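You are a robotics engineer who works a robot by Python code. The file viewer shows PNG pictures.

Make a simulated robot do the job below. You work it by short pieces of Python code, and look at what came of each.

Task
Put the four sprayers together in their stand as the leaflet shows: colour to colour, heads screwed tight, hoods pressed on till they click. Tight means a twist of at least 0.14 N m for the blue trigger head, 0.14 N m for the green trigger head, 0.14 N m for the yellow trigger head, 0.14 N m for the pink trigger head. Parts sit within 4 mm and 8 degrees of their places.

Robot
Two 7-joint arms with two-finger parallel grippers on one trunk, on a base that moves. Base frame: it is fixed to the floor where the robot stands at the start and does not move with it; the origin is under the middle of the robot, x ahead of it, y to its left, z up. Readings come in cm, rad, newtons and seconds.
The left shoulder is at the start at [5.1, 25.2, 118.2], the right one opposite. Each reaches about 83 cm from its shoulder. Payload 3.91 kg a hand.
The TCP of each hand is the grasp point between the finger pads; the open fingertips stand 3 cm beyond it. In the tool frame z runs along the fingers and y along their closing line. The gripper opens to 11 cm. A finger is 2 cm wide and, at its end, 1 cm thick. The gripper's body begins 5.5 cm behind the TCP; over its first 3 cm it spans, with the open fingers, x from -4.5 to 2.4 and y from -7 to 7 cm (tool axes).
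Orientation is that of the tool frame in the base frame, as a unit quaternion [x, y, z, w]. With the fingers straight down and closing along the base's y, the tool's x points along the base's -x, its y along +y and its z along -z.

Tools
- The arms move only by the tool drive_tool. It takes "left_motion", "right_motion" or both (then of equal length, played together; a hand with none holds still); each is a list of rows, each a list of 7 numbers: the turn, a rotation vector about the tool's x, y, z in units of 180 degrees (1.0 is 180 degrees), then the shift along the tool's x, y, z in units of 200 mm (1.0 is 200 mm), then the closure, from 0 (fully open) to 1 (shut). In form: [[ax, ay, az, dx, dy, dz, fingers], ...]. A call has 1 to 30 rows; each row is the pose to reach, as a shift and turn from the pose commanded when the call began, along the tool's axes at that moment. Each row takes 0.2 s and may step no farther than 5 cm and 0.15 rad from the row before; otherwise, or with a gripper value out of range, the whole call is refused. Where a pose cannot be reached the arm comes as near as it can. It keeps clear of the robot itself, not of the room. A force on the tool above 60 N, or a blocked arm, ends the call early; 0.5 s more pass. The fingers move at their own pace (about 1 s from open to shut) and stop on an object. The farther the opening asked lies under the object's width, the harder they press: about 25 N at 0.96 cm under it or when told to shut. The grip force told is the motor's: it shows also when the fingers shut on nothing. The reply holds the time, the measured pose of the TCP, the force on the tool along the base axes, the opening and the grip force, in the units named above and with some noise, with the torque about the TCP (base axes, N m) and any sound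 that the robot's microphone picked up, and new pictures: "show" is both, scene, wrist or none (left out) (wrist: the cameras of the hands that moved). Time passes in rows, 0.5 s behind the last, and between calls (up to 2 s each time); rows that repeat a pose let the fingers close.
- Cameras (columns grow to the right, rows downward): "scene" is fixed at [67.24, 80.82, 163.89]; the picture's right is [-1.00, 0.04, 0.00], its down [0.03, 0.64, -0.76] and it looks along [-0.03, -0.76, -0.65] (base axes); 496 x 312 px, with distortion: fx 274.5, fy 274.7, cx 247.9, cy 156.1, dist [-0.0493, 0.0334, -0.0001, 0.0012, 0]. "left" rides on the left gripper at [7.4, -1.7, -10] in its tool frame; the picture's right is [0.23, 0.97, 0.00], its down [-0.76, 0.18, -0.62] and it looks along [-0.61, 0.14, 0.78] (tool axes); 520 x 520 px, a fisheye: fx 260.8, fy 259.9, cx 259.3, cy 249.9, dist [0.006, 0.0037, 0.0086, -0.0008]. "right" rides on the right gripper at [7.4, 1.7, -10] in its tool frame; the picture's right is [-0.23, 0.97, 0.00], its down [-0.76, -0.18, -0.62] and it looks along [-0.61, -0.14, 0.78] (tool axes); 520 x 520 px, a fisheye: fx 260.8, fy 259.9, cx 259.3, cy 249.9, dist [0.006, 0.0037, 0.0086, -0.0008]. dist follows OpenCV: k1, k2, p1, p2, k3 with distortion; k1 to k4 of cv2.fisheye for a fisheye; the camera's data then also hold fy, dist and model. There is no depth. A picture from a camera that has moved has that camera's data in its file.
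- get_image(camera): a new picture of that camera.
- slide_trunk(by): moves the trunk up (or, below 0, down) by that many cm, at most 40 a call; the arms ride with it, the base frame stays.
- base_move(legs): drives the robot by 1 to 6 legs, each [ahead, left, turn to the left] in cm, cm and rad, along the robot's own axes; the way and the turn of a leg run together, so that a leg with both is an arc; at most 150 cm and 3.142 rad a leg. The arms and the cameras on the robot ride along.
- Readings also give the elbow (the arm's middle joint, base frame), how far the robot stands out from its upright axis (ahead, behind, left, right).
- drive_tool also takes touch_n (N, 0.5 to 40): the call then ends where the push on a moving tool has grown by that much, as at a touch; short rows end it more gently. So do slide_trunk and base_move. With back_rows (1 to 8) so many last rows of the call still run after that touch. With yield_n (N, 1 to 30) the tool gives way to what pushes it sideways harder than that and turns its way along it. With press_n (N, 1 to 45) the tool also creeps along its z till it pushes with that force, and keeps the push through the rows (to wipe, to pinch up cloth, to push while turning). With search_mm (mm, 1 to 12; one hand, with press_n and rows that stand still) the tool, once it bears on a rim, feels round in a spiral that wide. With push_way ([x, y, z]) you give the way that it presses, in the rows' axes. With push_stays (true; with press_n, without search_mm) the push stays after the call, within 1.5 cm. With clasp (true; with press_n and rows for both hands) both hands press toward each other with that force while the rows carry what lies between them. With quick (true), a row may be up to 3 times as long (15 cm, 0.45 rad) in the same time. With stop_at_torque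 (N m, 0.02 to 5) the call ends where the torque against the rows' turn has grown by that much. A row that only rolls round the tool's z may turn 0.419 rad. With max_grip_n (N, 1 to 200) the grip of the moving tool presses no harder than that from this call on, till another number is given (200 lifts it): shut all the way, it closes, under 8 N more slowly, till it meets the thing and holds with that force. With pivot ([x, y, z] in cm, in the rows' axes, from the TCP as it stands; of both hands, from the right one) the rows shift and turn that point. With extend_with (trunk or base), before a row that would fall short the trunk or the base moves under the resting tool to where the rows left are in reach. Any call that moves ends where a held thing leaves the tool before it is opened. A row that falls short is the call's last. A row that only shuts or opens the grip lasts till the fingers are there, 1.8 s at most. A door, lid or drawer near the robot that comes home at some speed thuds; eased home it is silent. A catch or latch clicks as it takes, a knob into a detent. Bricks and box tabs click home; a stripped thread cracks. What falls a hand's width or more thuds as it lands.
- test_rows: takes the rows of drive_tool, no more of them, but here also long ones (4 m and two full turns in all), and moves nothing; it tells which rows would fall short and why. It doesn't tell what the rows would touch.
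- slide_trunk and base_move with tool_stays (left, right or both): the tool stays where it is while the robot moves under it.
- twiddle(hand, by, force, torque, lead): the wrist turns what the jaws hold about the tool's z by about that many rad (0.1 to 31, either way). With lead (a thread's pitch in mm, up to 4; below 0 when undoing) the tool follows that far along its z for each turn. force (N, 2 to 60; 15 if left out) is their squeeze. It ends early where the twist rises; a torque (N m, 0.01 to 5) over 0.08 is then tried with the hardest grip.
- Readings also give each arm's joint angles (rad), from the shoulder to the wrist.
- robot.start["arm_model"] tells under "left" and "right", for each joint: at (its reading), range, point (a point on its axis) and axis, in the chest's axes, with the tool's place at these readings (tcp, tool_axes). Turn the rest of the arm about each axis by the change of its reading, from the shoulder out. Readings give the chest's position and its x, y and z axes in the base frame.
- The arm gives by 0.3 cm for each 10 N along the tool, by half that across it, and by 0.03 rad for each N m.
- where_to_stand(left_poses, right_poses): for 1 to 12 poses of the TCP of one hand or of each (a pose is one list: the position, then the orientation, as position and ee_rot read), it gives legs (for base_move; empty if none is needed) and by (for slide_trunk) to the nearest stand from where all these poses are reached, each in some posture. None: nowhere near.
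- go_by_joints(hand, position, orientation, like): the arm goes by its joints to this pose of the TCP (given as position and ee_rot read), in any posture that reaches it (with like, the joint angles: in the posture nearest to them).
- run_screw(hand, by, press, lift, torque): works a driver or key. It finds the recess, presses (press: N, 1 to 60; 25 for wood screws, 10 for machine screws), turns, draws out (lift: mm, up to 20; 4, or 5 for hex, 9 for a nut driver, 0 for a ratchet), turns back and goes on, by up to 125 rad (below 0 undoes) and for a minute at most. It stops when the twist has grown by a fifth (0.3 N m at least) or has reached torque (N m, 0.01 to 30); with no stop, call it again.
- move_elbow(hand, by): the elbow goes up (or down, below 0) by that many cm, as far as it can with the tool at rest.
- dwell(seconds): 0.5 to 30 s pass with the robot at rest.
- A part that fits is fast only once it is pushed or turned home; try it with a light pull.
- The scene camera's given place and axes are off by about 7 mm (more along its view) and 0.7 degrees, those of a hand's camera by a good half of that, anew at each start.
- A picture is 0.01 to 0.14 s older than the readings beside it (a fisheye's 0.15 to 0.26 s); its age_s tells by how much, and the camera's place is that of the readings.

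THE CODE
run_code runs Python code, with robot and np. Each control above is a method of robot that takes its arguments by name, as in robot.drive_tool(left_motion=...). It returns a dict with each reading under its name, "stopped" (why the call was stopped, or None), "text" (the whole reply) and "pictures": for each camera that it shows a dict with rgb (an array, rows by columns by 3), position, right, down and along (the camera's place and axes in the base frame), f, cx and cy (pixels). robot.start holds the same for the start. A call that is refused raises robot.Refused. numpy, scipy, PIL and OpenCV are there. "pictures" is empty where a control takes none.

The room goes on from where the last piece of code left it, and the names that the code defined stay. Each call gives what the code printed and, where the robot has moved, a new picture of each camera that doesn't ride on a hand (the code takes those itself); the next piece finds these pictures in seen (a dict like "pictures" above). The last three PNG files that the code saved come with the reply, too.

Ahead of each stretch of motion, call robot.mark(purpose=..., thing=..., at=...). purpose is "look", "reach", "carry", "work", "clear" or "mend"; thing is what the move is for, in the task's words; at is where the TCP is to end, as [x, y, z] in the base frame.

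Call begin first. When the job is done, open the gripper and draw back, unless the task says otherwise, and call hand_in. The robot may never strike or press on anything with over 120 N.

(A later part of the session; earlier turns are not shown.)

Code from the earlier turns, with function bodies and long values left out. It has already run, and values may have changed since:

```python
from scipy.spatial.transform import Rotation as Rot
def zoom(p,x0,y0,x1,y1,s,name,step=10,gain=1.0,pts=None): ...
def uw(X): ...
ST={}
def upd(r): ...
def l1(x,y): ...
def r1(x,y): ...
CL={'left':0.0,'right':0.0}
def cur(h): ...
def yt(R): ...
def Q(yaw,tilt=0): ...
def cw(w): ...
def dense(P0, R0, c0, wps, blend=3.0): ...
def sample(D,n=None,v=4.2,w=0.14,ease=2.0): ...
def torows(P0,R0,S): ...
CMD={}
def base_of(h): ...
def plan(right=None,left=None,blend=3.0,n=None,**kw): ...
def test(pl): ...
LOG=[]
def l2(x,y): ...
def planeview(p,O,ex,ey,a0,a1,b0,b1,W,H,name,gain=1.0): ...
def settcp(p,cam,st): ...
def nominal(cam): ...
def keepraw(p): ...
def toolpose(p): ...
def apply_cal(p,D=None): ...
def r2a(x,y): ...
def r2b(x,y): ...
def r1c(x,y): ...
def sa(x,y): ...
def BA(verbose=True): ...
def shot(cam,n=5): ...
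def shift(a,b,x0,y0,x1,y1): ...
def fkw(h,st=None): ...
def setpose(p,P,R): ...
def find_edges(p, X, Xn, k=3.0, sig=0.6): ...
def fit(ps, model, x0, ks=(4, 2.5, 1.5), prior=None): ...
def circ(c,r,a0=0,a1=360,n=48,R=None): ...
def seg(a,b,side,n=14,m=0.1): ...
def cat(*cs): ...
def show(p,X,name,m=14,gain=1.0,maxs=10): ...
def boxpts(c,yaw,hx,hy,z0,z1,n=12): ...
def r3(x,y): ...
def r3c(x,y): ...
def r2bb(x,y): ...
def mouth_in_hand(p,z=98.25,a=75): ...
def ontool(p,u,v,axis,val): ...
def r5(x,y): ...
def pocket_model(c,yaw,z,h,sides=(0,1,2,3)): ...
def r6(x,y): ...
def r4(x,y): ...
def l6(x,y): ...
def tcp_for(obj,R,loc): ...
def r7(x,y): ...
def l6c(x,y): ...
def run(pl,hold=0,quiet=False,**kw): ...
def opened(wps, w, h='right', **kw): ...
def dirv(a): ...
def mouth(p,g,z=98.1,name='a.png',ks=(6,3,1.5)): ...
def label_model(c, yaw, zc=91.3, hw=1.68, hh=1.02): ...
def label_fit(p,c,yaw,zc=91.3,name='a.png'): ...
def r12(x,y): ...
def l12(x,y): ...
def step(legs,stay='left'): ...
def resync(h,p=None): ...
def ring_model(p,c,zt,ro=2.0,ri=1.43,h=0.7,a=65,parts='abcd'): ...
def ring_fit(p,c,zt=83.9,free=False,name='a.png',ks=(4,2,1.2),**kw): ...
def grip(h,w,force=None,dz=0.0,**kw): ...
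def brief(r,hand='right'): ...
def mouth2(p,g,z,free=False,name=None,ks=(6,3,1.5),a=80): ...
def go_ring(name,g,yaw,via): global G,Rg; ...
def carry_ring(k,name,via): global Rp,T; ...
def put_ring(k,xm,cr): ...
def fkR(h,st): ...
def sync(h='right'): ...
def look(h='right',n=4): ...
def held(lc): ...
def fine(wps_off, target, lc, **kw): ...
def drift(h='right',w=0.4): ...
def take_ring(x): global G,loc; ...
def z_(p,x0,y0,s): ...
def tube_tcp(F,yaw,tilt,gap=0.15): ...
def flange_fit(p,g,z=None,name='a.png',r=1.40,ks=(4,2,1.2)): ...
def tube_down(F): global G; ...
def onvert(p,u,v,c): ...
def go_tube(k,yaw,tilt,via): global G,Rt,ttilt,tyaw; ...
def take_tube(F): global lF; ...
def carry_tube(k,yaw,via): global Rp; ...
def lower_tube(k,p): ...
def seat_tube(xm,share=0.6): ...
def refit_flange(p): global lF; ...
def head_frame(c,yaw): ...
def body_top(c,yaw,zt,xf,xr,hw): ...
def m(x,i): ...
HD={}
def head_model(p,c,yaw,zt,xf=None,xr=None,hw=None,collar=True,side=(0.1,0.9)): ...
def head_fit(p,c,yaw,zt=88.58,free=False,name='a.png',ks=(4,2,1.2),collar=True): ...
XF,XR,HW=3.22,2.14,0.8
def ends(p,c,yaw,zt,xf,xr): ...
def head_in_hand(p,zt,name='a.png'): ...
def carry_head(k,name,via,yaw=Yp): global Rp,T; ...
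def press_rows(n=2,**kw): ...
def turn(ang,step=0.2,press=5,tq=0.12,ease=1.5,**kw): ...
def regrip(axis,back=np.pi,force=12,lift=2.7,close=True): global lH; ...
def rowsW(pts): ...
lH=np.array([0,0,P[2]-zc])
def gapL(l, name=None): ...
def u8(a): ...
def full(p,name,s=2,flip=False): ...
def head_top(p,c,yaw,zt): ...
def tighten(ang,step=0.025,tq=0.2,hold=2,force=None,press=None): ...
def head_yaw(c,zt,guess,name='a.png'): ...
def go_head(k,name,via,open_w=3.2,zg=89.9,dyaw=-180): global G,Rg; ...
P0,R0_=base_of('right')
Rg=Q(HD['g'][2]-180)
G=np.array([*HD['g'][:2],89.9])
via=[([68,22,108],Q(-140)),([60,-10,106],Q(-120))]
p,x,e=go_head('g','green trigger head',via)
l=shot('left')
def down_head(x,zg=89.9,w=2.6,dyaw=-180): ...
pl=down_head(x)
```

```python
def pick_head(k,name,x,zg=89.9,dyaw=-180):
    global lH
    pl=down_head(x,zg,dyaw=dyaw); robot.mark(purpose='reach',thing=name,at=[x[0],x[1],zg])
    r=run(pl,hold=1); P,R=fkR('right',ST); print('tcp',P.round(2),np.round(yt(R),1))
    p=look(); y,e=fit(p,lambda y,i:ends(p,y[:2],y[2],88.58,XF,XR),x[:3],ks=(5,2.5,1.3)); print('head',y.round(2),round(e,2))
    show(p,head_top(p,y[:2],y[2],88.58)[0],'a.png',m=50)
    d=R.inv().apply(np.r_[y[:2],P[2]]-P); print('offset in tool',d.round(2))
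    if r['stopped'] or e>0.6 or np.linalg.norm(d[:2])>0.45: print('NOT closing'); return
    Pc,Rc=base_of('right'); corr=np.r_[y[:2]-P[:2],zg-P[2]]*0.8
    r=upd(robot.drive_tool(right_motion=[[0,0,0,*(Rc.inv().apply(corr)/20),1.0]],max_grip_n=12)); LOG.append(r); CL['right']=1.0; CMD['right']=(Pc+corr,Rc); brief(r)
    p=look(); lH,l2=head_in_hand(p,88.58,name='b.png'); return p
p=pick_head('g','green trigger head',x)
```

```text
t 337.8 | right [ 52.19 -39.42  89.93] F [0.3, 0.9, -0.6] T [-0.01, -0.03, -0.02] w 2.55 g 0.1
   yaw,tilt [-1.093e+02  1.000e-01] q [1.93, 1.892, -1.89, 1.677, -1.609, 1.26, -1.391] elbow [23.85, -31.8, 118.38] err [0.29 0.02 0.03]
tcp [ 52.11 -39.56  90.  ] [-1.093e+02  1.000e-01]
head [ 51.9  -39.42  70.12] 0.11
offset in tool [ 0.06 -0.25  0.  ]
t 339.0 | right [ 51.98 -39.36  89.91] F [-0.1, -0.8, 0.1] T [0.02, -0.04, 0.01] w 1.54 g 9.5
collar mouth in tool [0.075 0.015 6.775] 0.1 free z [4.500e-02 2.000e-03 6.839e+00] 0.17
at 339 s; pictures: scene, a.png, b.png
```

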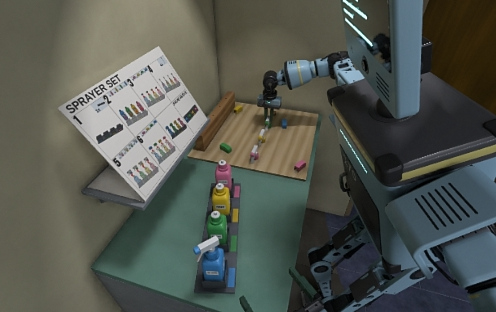

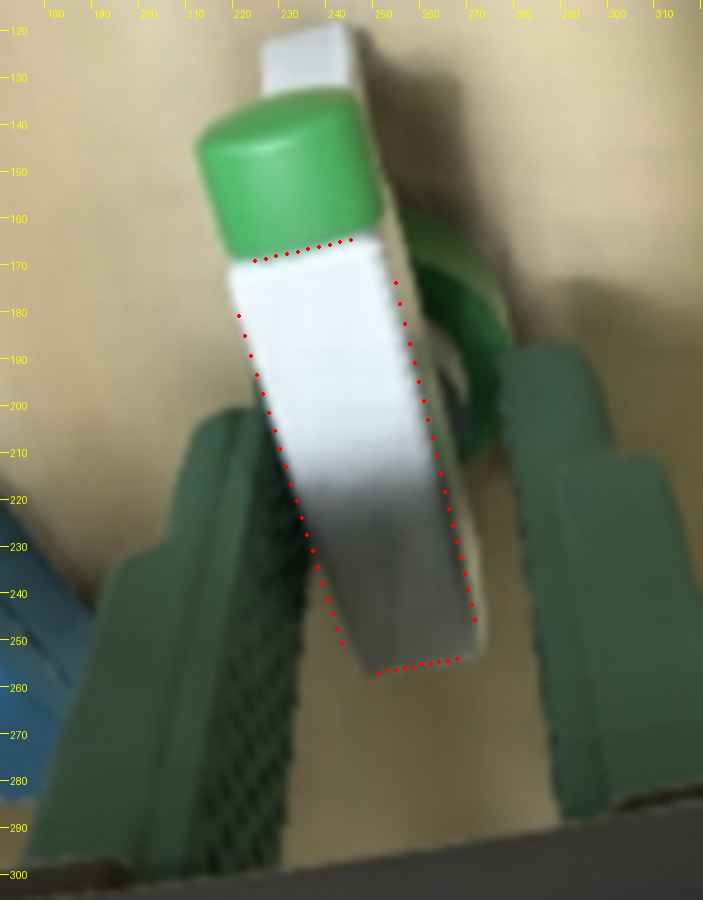

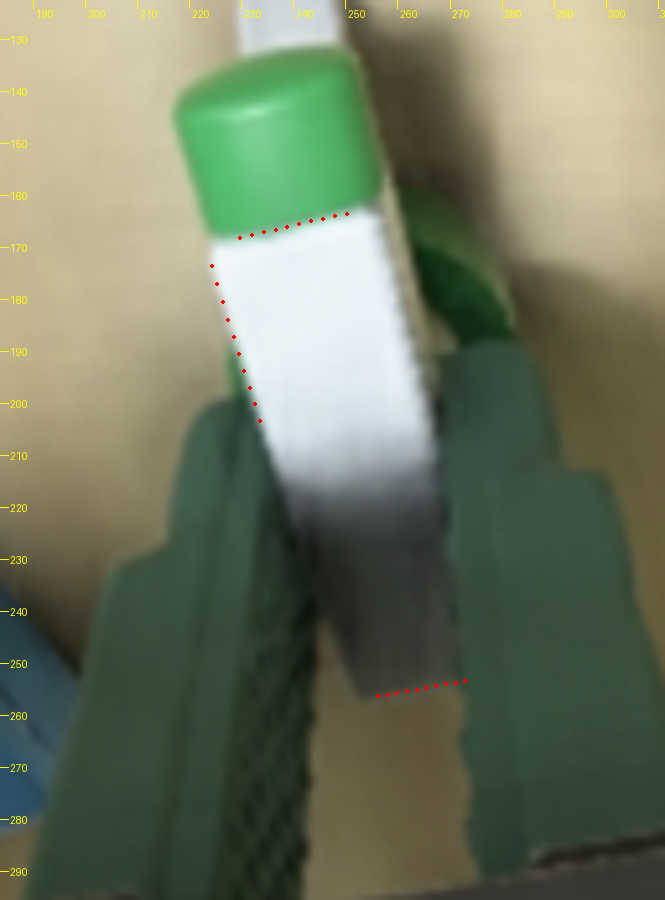

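```python
lH=np.array([0.02,0.0,6.8])
via=[([58,-20,106.5],Q(-95)),([66,5,108],Q(-68))]
p,x=carry_head('g','green trigger head',via,yaw=-45)
full(p,'c.png')
```

```text
22 rows: every row is in reach
t 344.2 | right [ 73.25  24.31 106.31] F [-0.5, 0.0, -0.2] T [-0.03, 0.01, -0.01] w 1.53 g 12.1
   yaw,tilt [-44.9   0.1] q [2.004, 0.302, -1.497, 1.566, -1.496, 1.669, -1.037] elbow [62.82, -4.43, 122.17] err [-0.22  0.    0.06]
flange [74.946 27.91   1.347] 0.1
collar mouth in tool [0.056 0.014 6.8  ] 0.19 free z [0.127 0.055 6.607] 0.07
at 344 s; pictures: scene, a.png, b.png, c.png
```

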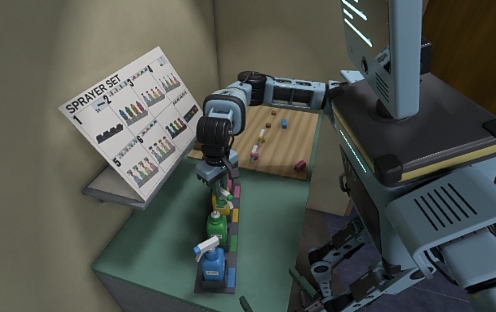

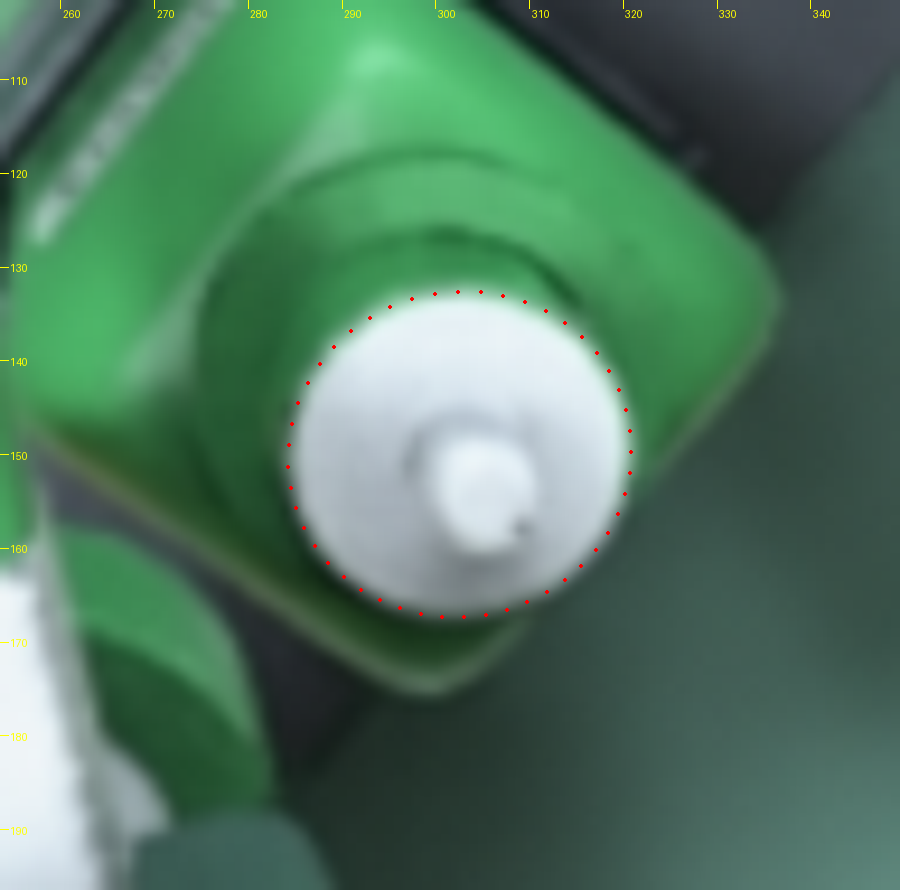

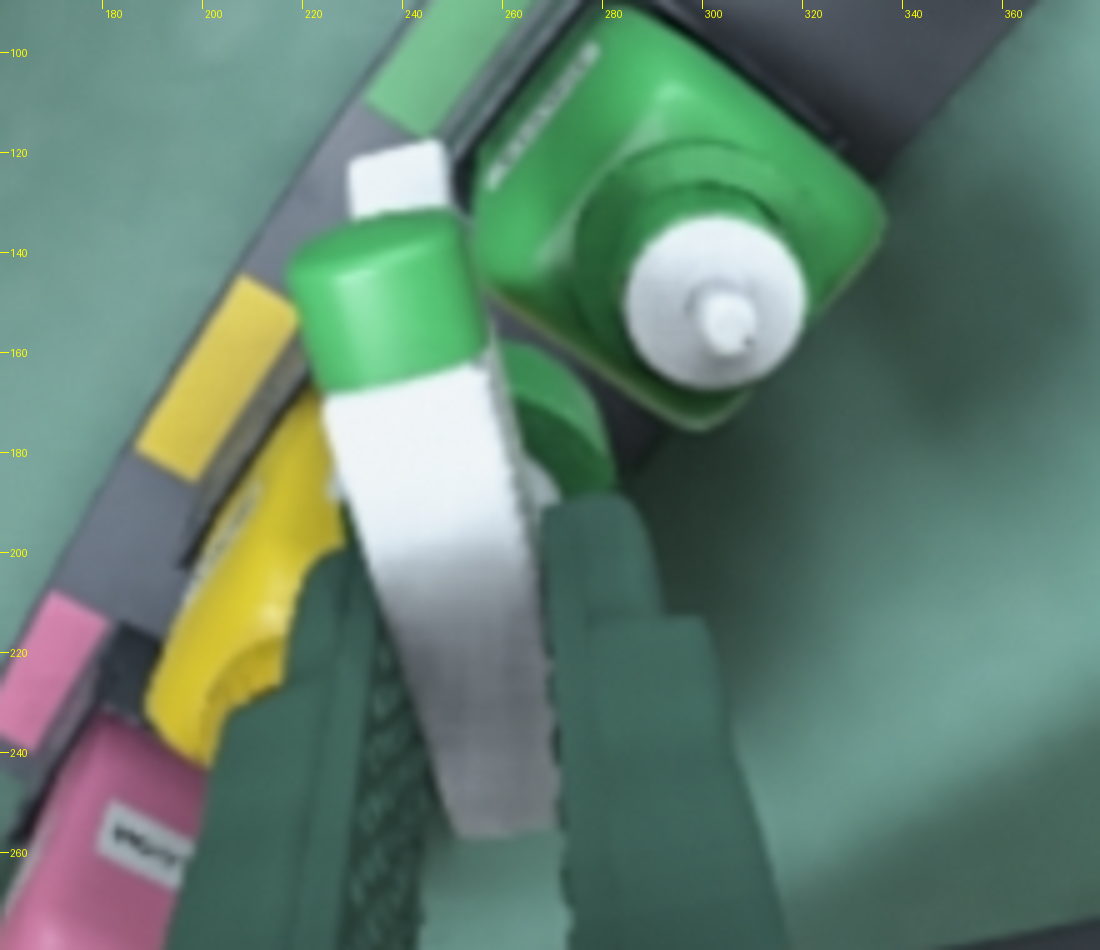

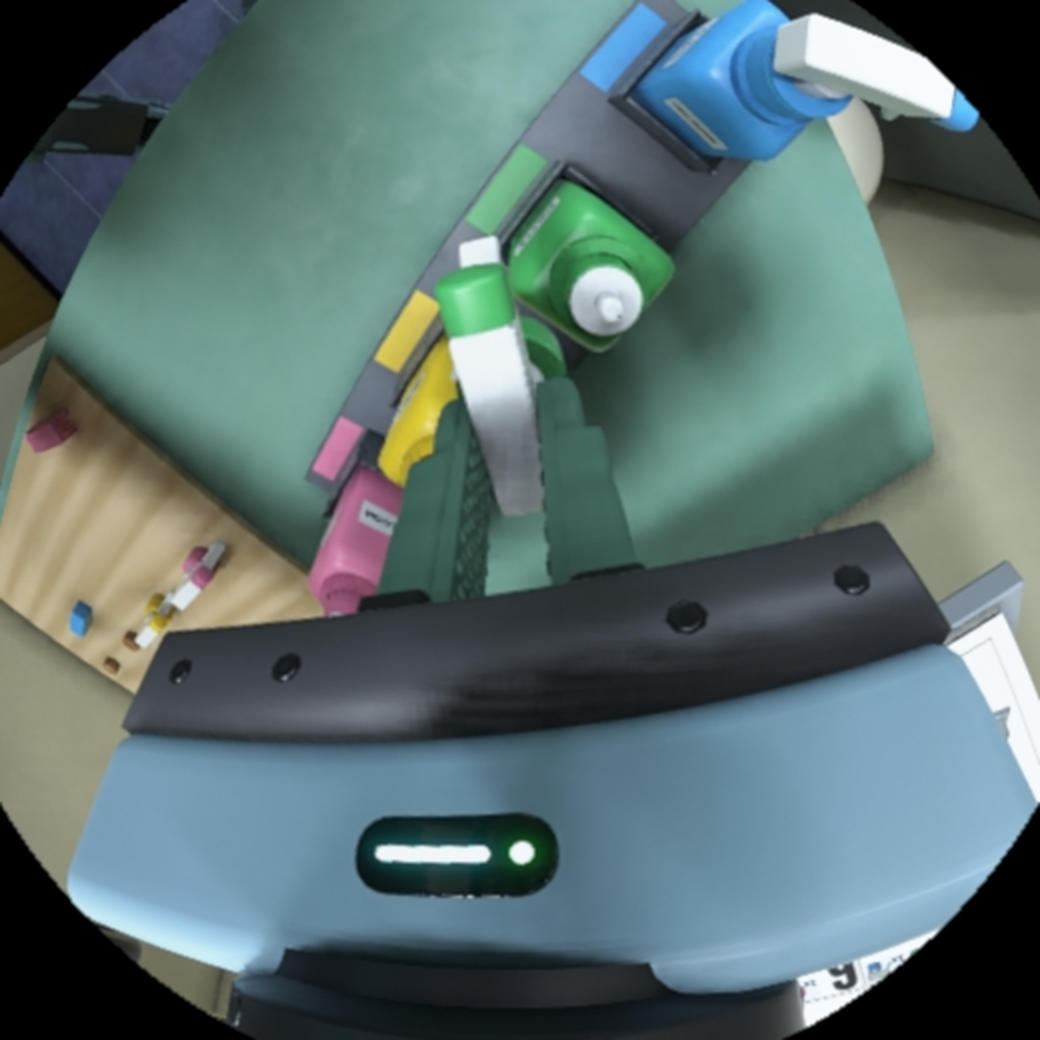

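```python
ax=np.array(x[:2]); 
robot.mark(purpose='carry',thing='green trigger head',at=[*ax,97.0+lH[2]])
dz=98.15-held(lH)[2]
r=fine([(1,0),(1,dz)],ax,lH,v=2.0,ease=1.5,blend=0.8,hold=1)
print('collar',held(lH).round(3),'err',(held(lH)[:2]-ax).round(3))
l=shot('left'); gapL(l,'a.png')
```

```text
correction [1.84 3.4  0.  ]
t 345.3 | right [ 74.97  27.89 105.  ] F [-0.8, 0.6, 0.1] T [0.01, -0.05, 0.0] w 1.53 g 12.0
   yaw,tilt [-44.9  -0.1] q [1.984, 0.185, -1.513, 1.403, -1.524, 1.649, -1.086] elbow [63.39, -0.5, 121.79] err [-0.34  0.19  0.02]
collar [74.951 27.919 98.038] err [0.005 0.009]
at 345 s; pictures: scene, a.png
```

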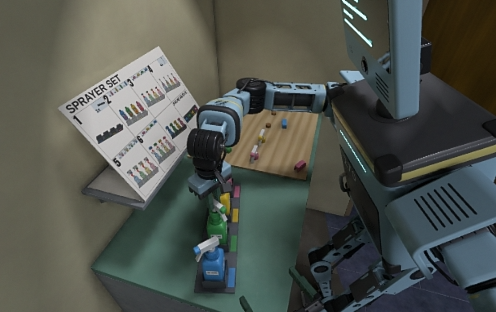

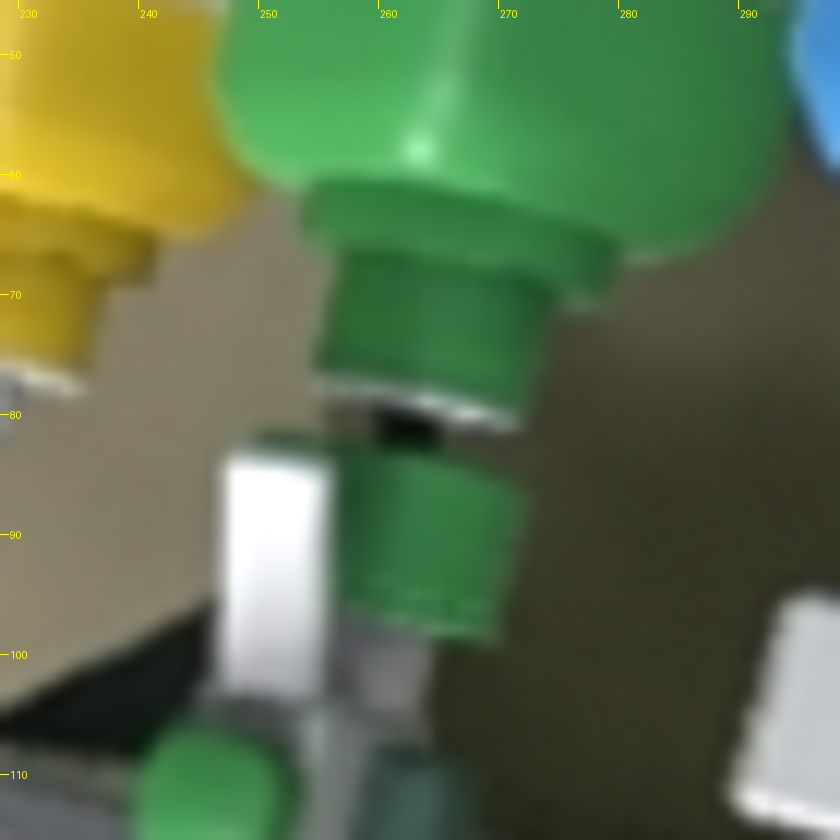

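```python
l=shot('left',8); gapL(l,'a.png')
def cyl_edges(p,c,r,z0,z1,sides=(1,-1),n=8):
    d=np.array(c[:2])-p['position'][:2]; d/=np.linalg.norm(d); s=np.array([d[1],-d[0],0]); C=np.r_[c[:2],0]
    return cat(*[seg(C+sg*r*s+[0,0,z0],C+sg*r*s+[0,0,z1],sg*s,n,.05) for sg in sides])
d=ax-l['position'][:2]; d/=np.linalg.norm(d); sd=np.array([d[1],-d[0]]); print('side dir',sd)
for nm,r_,z0,z1,sides in(('neck',1.3,96.5,97.4,(1,-1)),('collar L',1.75,98.6,99.8,(-1,))):
    y,e=fit(l,lambda y,i:cyl_edges(l,ax+y[0]*sd,(y[1] if len(sides)>1 else r_),z0,z1,sides),[0,r_] if len(sides)>1 else [0],ks=(2.5,1.5)); print(nm,y.round(3),e)
p=look(); zoom(p,180,100,330,280,6,'b.png',gain=1.2)
```

```text
side dir [-0.87266483 -0.48831966]
neck [0.06  1.346] 0.13080554260723315
collar L [0.106] 0.15896073372631914
at 345 s; pictures: a.png, b.png
```

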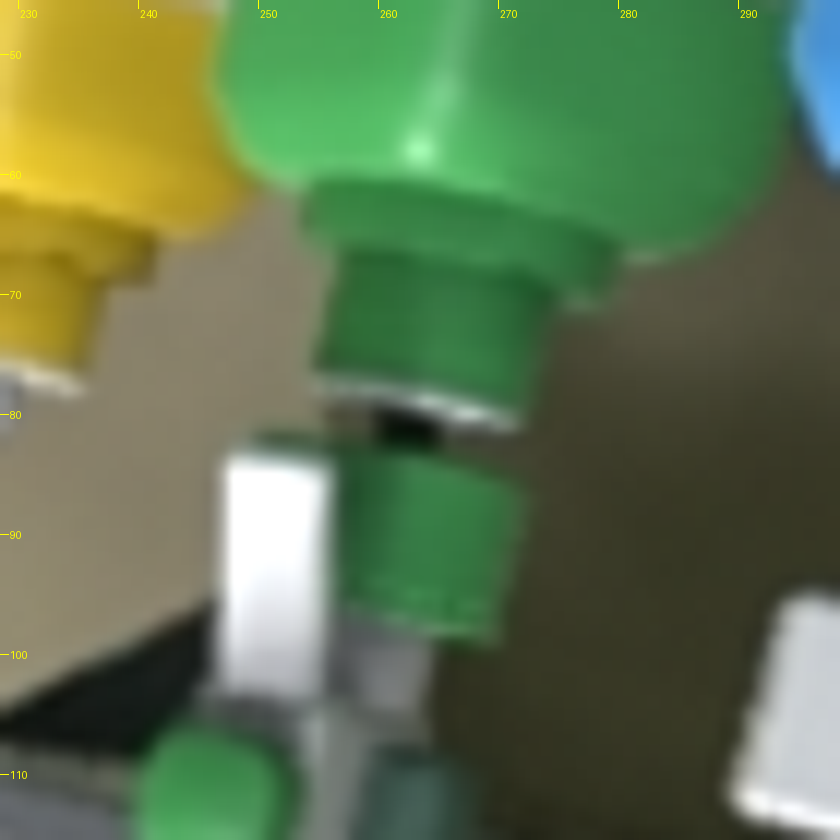

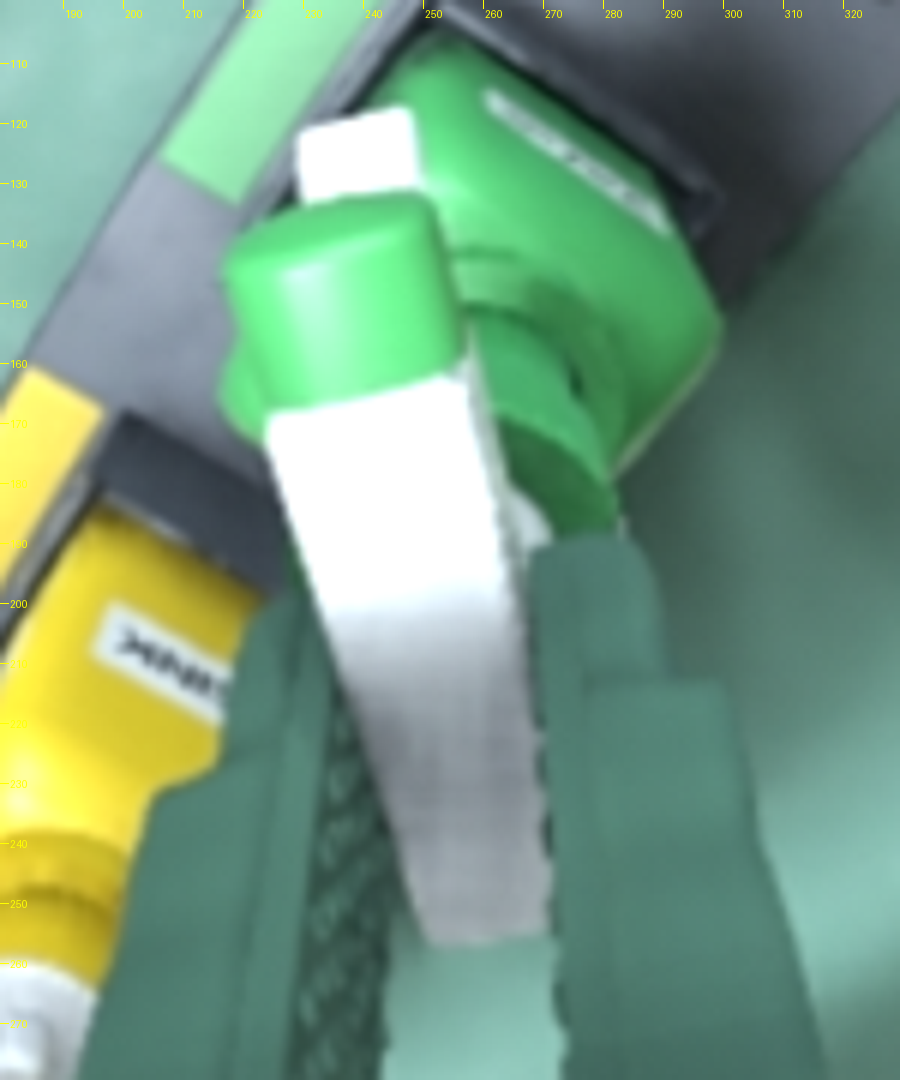

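```python
tgt=ax-0.05*sd
dz=96.6-held(lH)[2]
r=fine([(1,dz*0.15),(1,dz)],tgt,lH,v=0.35,ease=1,blend=0.2,touch_n=3)
print('collar',held(lH).round(3),'err',(held(lH)[:2]-ax).round(3))
l=shot('left'); gapL(l,'a.png')
```

```text
correction [0.04 0.02 0.  ]
t 346.6 | right [ 75.04  27.95 104.51] F [0.0, 0.4, 0.8] T [0.0, 0.04, 0.0] w 1.53 g 12.2
   >> stopped in row 4 (right hand): the force on the tool changed by as much as was asked; the commanded pose now lies on the row's line, as far along as the tool got
   yaw,tilt [-44.9   0.1] q [1.977, 0.185, -1.518, 1.401, -1.529, 1.642, -1.087] elbow [63.19, -0.16, 121.08] err [-0.31  0.23  0.97]
   cmd now [ 75.35  27.72 104.51] [-45.   0.]
collar [75.014 27.917 97.566] err [0.068 0.007]
at 347 s; pictures: scene, a.png
```

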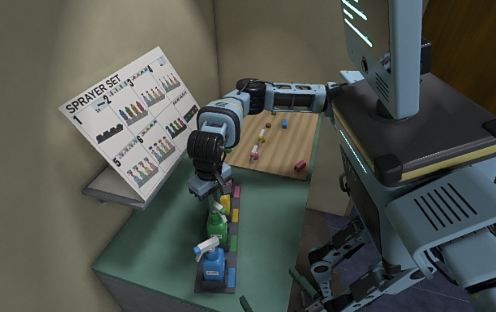

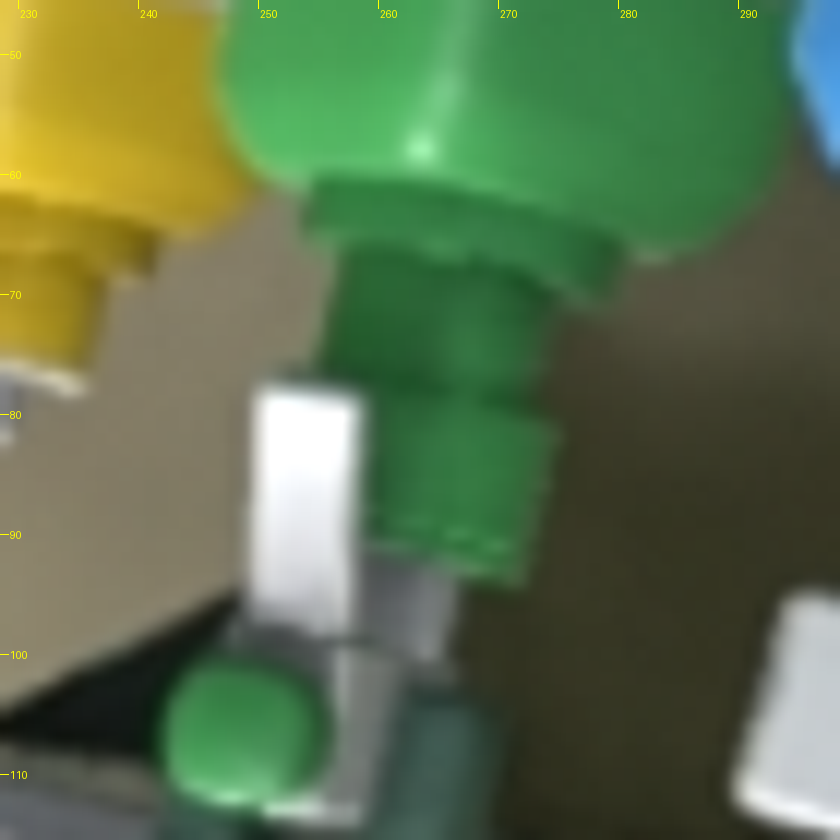

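```python
robot.mark(purpose='work',thing='green trigger head',at=[*ax,96.0+lH[2]])
lH=np.array([0.05,0.02,6.8])
r=turn(0.4,step=0.1,press=4,tq=0.12,ease=1)
l=shot('left'); gapL(l,'a.png')
```

```text
t 348.0 | right [ 75.21  27.77 103.75] F [0.0, 0.2, -0.9] T [0.01, 0.01, -0.01] w 1.53 g 11.9
   yaw -44.9 -> -67.8 collar [75.03 27.88 96.71] dz -0.854 q7 -0.688
at 348 s; pictures: scene, a.png
```

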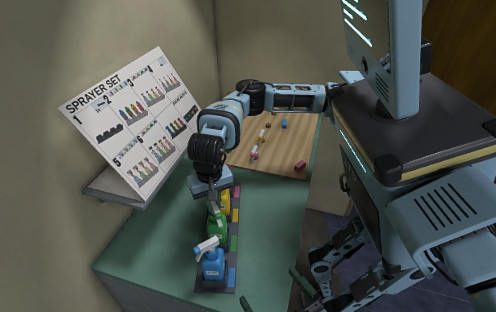

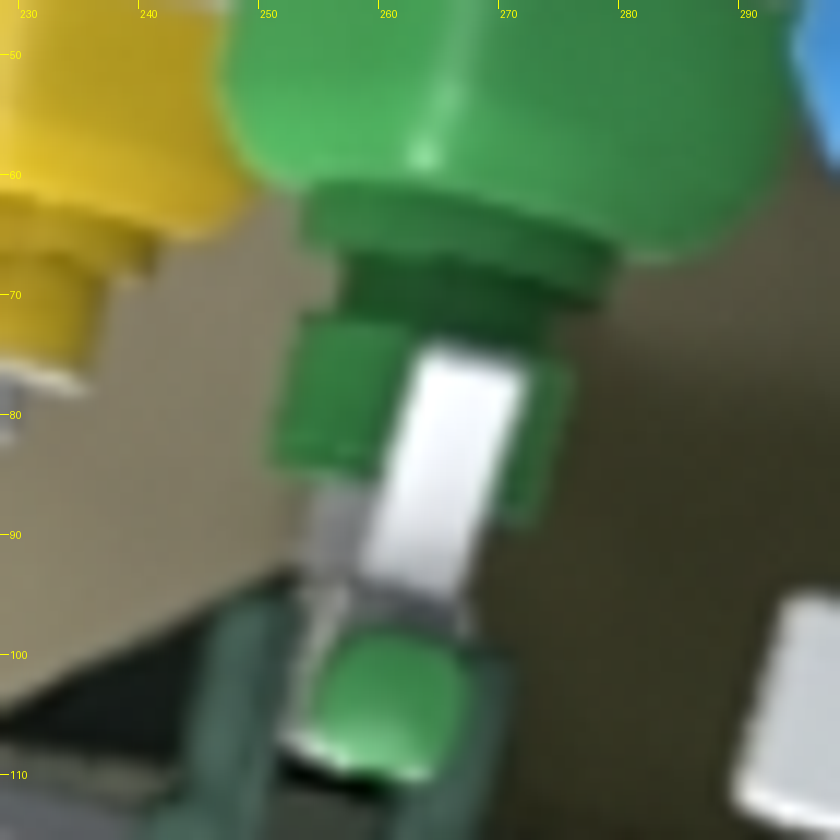

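```python
def regrip(axis,back=np.pi,force=12,lift=2.7,close=True,lz=6.95):
    global lH
    P,R=fkR('right',ST); zc=held(lH)[2]; z1=zc+lz
    # level the tool on the way
    Rl=Q(yt(R)[0]); 
    def row(Pw,a,c,s=1.0):
        Rt=R*Rot.from_rotvec(s*(R.inv()*Rl).as_rotvec())*Rot.from_rotvec([0,0,-a]); rv=(R.inv()*Rt).as_rotvec()
        return [*(rv/np.pi),*(R.inv().apply(np.array(Pw)-P)/20),c]
    A=np.r_[axis[:2],z1]; up=A+[0,0,lift]; rows=[row(P,0,cw(3.0),0)]
    for s,a,w in((.25,0,3.6),(.7,0,4.2),(1,0.1,4.4)): rows.append(row(P+s*(up-P),a,cw(w),0))
    n=int(np.ceil((back-0.2)/0.39))
    for a in np.linspace(0.1,back-0.1,n+1)[1:]: rows.append(row(up,a,cw(4.4),0))
    wide=abs(np.sin(back))>0.15
    for s,w in (((.2,4.4),(.6,4.2),(.9,3.8),(1,3.4)) if wide else ((.2,4.0),(.6,3.4),(.9,3.0),(1,2.8))): rows.append(row(up+s*(A-up),back,cw(w),0))
    if close: rows.append(row(A,back,1.0,0))
    t=robot.test_rows(right_motion=rows); print(t['text'])
    if 'every row' not in t['text']: return None
    r=upd(robot.drive_tool(right_motion=rows,max_grip_n=force)); LOG.append(r); CL['right']=rows[-1][6]; sync(); brief(r)
    P,R=fkR('right',ST); lH=np.array([0,0,P[2]-zc]); print('   yaw',np.round(yt(R),1),'q7',r['right_joint angles'][6],'tcp',P.round(2),'lH',lH.round(2))
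    return r
q7=lambda: ST['right_joint angles'][6]
r=turn(2.88-q7(),step=0.3,press=4,tq=0.12)
l=shot('left'); gapL(l,'a.png')
print(robot.test_rows(right_motion=[[0,0,-a/np.pi,0,0,-0.135,0.6] for a in np.linspace(0.39,5.75,15)])['text'])
```

```text
t 351.3 | right [ 74.93  27.9  103.4 ] F [-1.8, -0.1, 2.3] T [-0.02, 0.2, 0.02] w 1.53 g 12.3
   yaw -67.8 -> 87.7 collar [74.98 27.95 96.54] dz -0.174 q7 2.882
every row is in reach
at 351 s; pictures: scene, a.png
```

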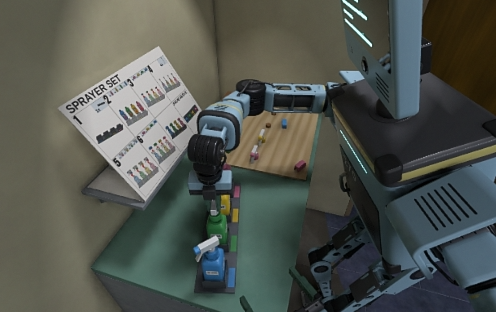

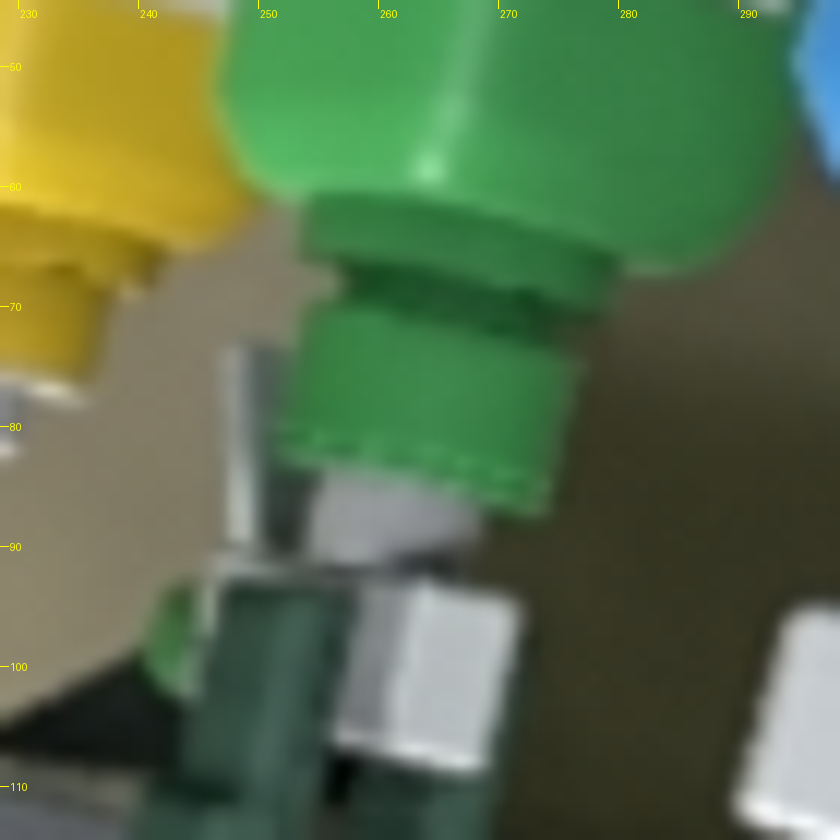

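```python
TURN={'g':[-45.0,(45+67.8-45)]}
r=regrip(ax,back=5.75,lz=7.1)
p=look(); zoom(p,180,100,330,280,5,'b.png',gain=1.1)
print(r['text'][-200:])
```

```text
right hand would fall short: row 13, 14, 15, 16, 17, 18, 19 (row 13: joint 3, 7 at its end (1 is at the shoulder); short by 0.2 cm and 2.234 rad; another posture of the arm reaches the last pose; with extend_with the robot looks for a place from which the rows are in reach)
Traceback (most recent call last):
  File "code126", line 4, in <module>
    print(r['text'][-200:])
          ~^^^^^^^^
TypeError: 'NoneType' object is not subscriptable
at 351 s; pictures: scene, b.png
```

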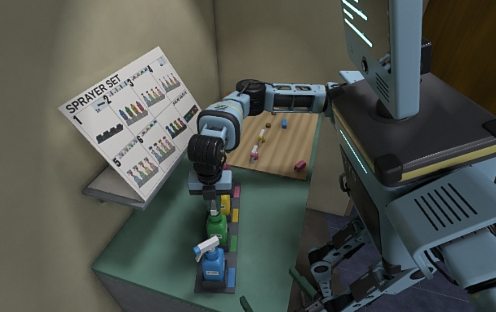

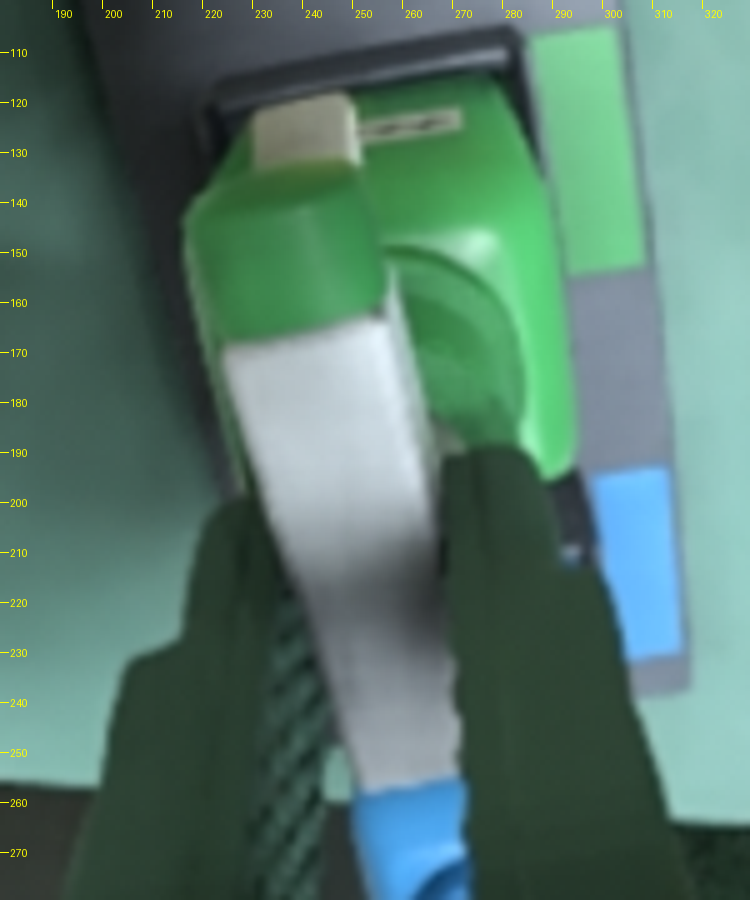

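```python
def regrip(axis,back=np.pi,force=12,lift=2.7,close=True,lz=7.1):
    global lH
    P,R=fkR('right',ST); zc=held(lH)[2]; z1=zc+lz
    def row(Pw,a,c): return [0,0,-a/np.pi,*(R.inv().apply(np.array(Pw)-P)/20),c]
    A=np.r_[axis[:2],z1]; up=A+[0,0,lift]; rows=[row(P,0,cw(3.0))]
    for s,a,w in((.25,0,3.6),(.7,0,4.2),(1,0.1,4.4)): rows.append(row(P+s*(up-P),a,cw(w)))
    n=int(np.ceil((back-0.2)/0.39))
    for a in np.linspace(0.1,back-0.1,n+1)[1:]: rows.append(row(up,a,cw(4.4)))
    wide=abs(np.sin(back))>0.15
    for s,w in (((.2,4.4),(.6,4.2),(.9,3.8),(1,3.4)) if wide else ((.2,4.0),(.6,3.4),(.9,3.0),(1,2.8))): rows.append(row(up+s*(A-up),back,cw(w)))
    if close: rows.append(row(A,back,1.0))
    t=robot.test_rows(right_motion=rows)
    if 'every row' not in t['text']: print(t['text']); return None
    r=upd(robot.drive_tool(right_motion=rows,max_grip_n=force)); LOG.append(r); CL['right']=rows[-1][6]; sync(); brief(r)
    P,R=fkR('right',ST); lH=np.array([0,0,P[2]-zc]); print('   yaw',np.round(yt(R),1),'q7',r['right_joint angles'][6],'tcp',P.round(2),'lH',lH.round(2))
    return r
r=regrip(ax,back=5.75,lz=7.1)
p=look(); zoom(p,180,100,330,280,5,'b.png',gain=1.1); l=shot('left'); gapL(l,'a.png')
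```

```text
t 358.0 | right [ 75.03  28.06 103.56] F [0.3, -0.1, -0.6] T [-0.05, -0.02, -0.01] w 1.54 g 12.0
   yaw [57.2 -0.3] q7 -2.868 tcp [ 75.04  27.99 103.48] lH [0.   0.   6.94]
at 358 s; pictures: scene, b.png, a.png
```

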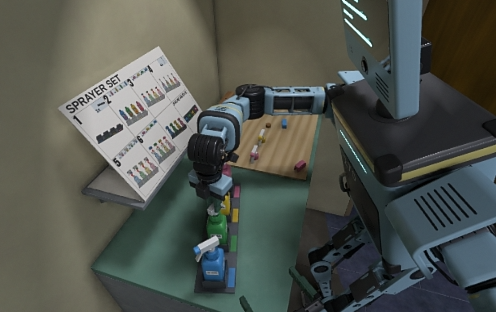

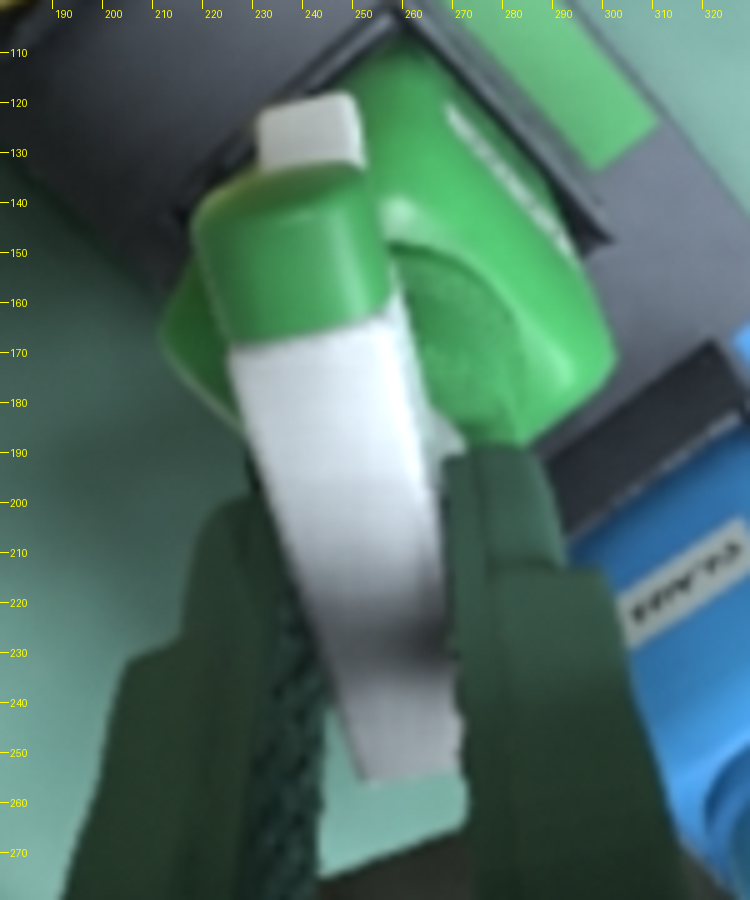

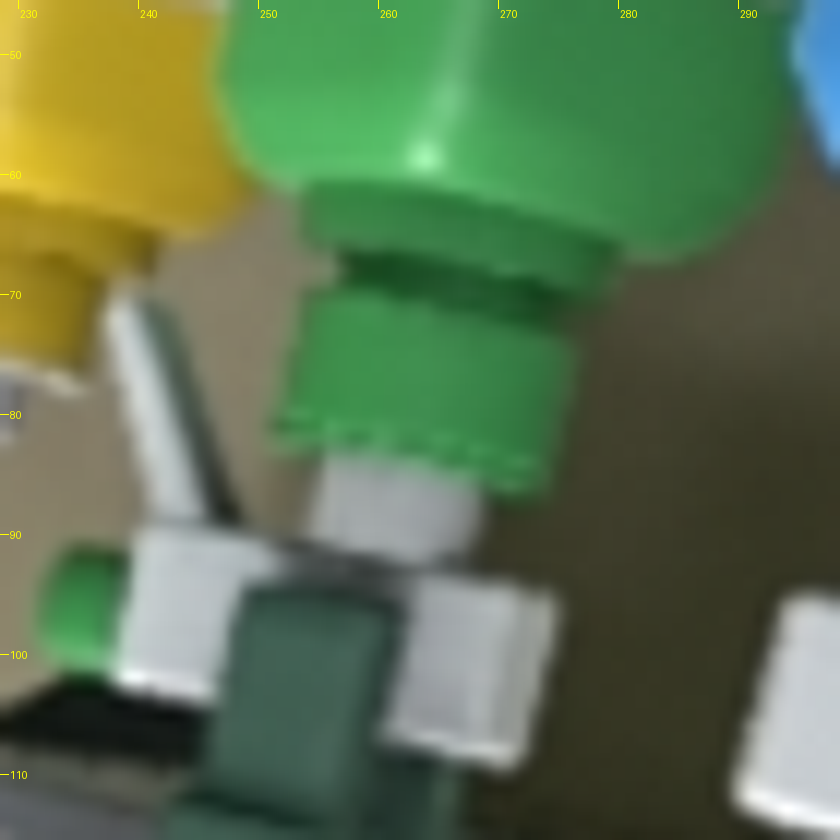

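```python
r=turn(2.88-q7(),step=0.3,press=3,tq=0.12)
l=shot('left'); gapL(l,'a.png')
```

```text
t 362.6 | right [ 75.06  27.95 103.33] F [-1.2, -0.6, 3.2] T [-0.1, 0.11, 0.01] w 1.53 g 12.0
   yaw 57.2 -> 87.9 collar [74.99 27.92 96.27] dz -0.272 q7 2.873
at 363 s; pictures: scene, a.png
```

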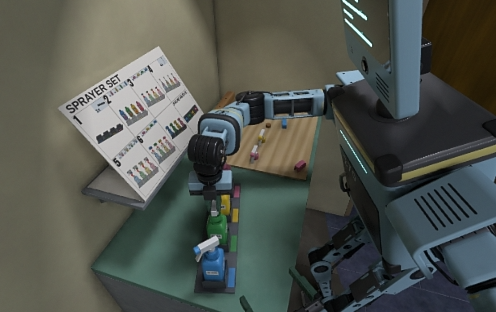

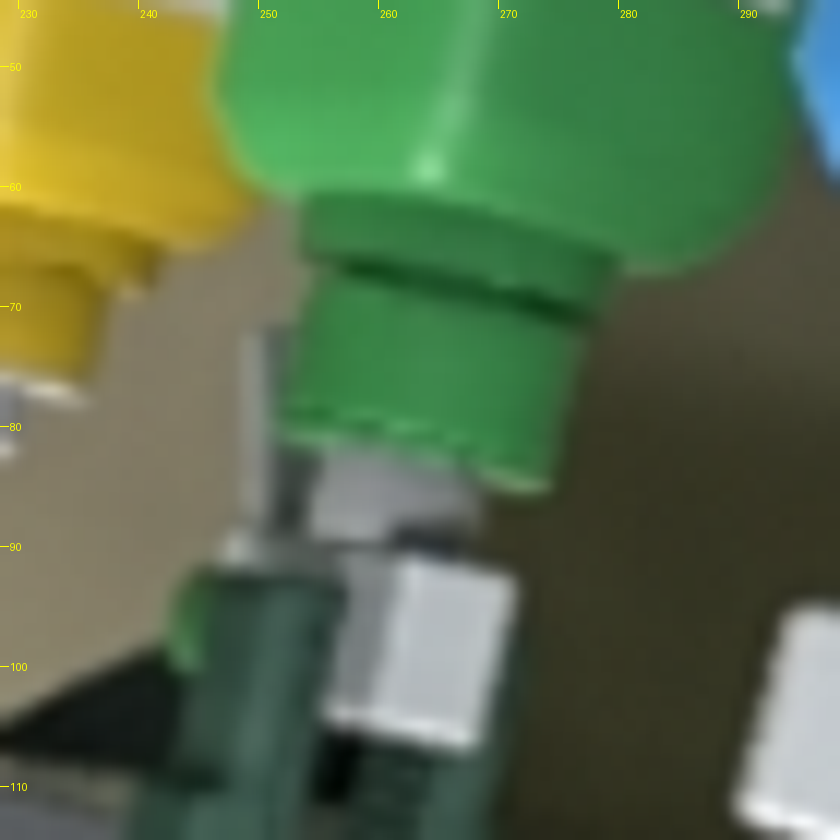

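```python
r=regrip(ax,back=5.75,lz=7.1)
if r and r['right_width']<1.7:
    r=turn(4.0,step=0.15,press=3,tq=0.09)
l=shot('left'); gapL(l,'a.png')
x=head_yaw(ax,101.35,yt(fkR('right',ST)[1])[0]+180,name='b.png')
```

```text
t 369.1 | right [ 74.92  28.04 103.35] F [0.2, 0.0, -0.4] T [0.02, 0.02, -0.01] w 1.54 g 12.0
   yaw [57.3  0. ] q7 -2.861 tcp [ 74.86  28.06 103.29] lH [0.   0.   7.03]
t 372.7 | right [ 74.84  27.9  103.25] F [0.0, -0.2, -0.3] T [0.02, 0.01, -0.02] w 1.53 g 11.4
   >> stopped in row 16 (right hand): the torque grew by the amount asked; the commanded pose is now the measured one
   yaw 57.3 -> -53.5 collar [74.8  27.99 96.13] dz -0.139 q7 -0.929
head now [ 74.87  27.97 127.88] 0.23
at 373 s; pictures: scene, a.png, b.png
```

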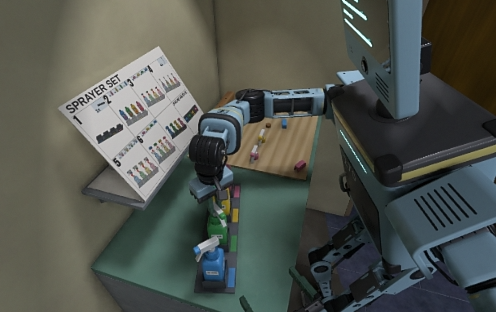

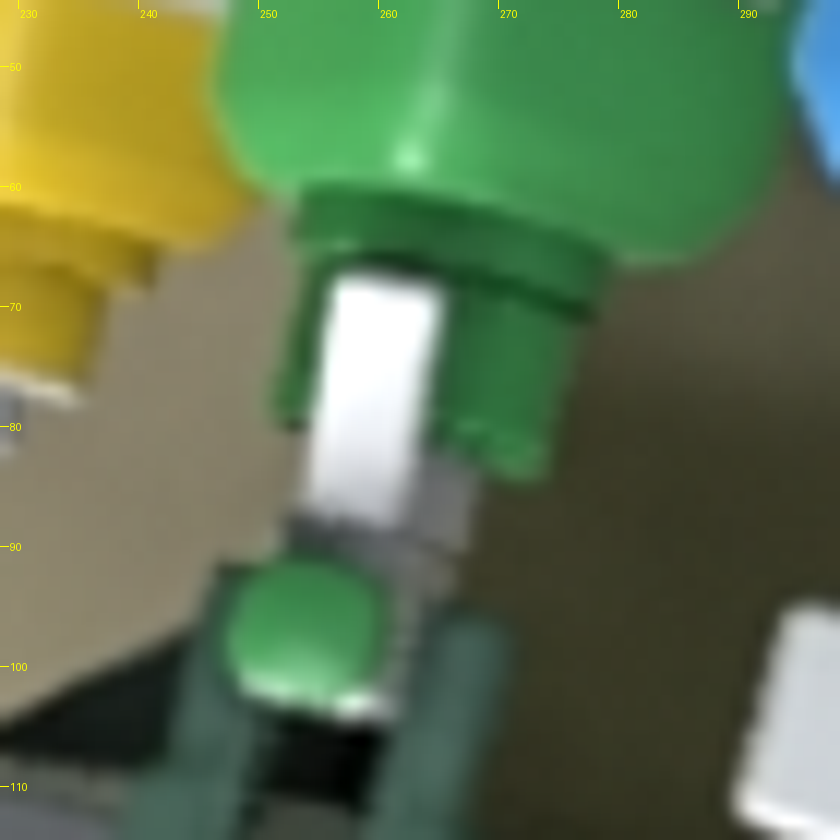

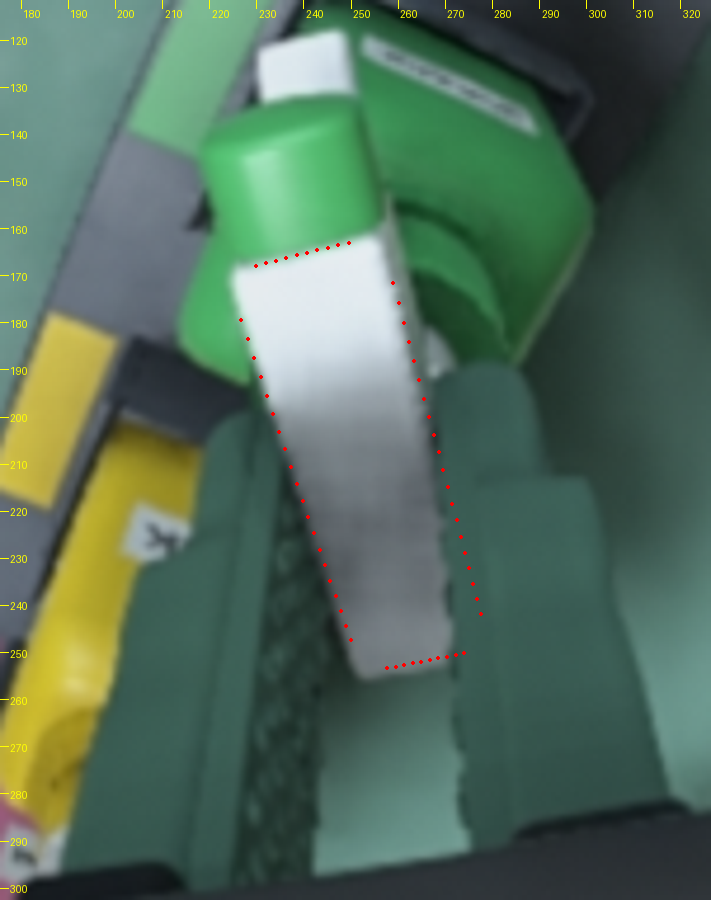

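```python
r=tighten(0.45,step=0.025,tq=0.19,force=20)
x=head_yaw(ax,101.35,yt(fkR('right',ST)[1])[0]+180,name='b.png')
```

```text
t 374.7 | right [ 74.84  27.88 103.25] F [-1.6, 0.1, -0.1] T [-0.01, 0.02, 0.04] w 1.52 g 25.0
   >> stopped in row 6 (right hand): the torque grew by the amount asked; the commanded pose is now the measured one
   yaw -53.5 -> -61.1 collar [74.77 28.02 96.17] q7 -0.796
head now [ 74.85  27.89 119.9 ] 0.13
at 375 s; pictures: scene, b.png
```

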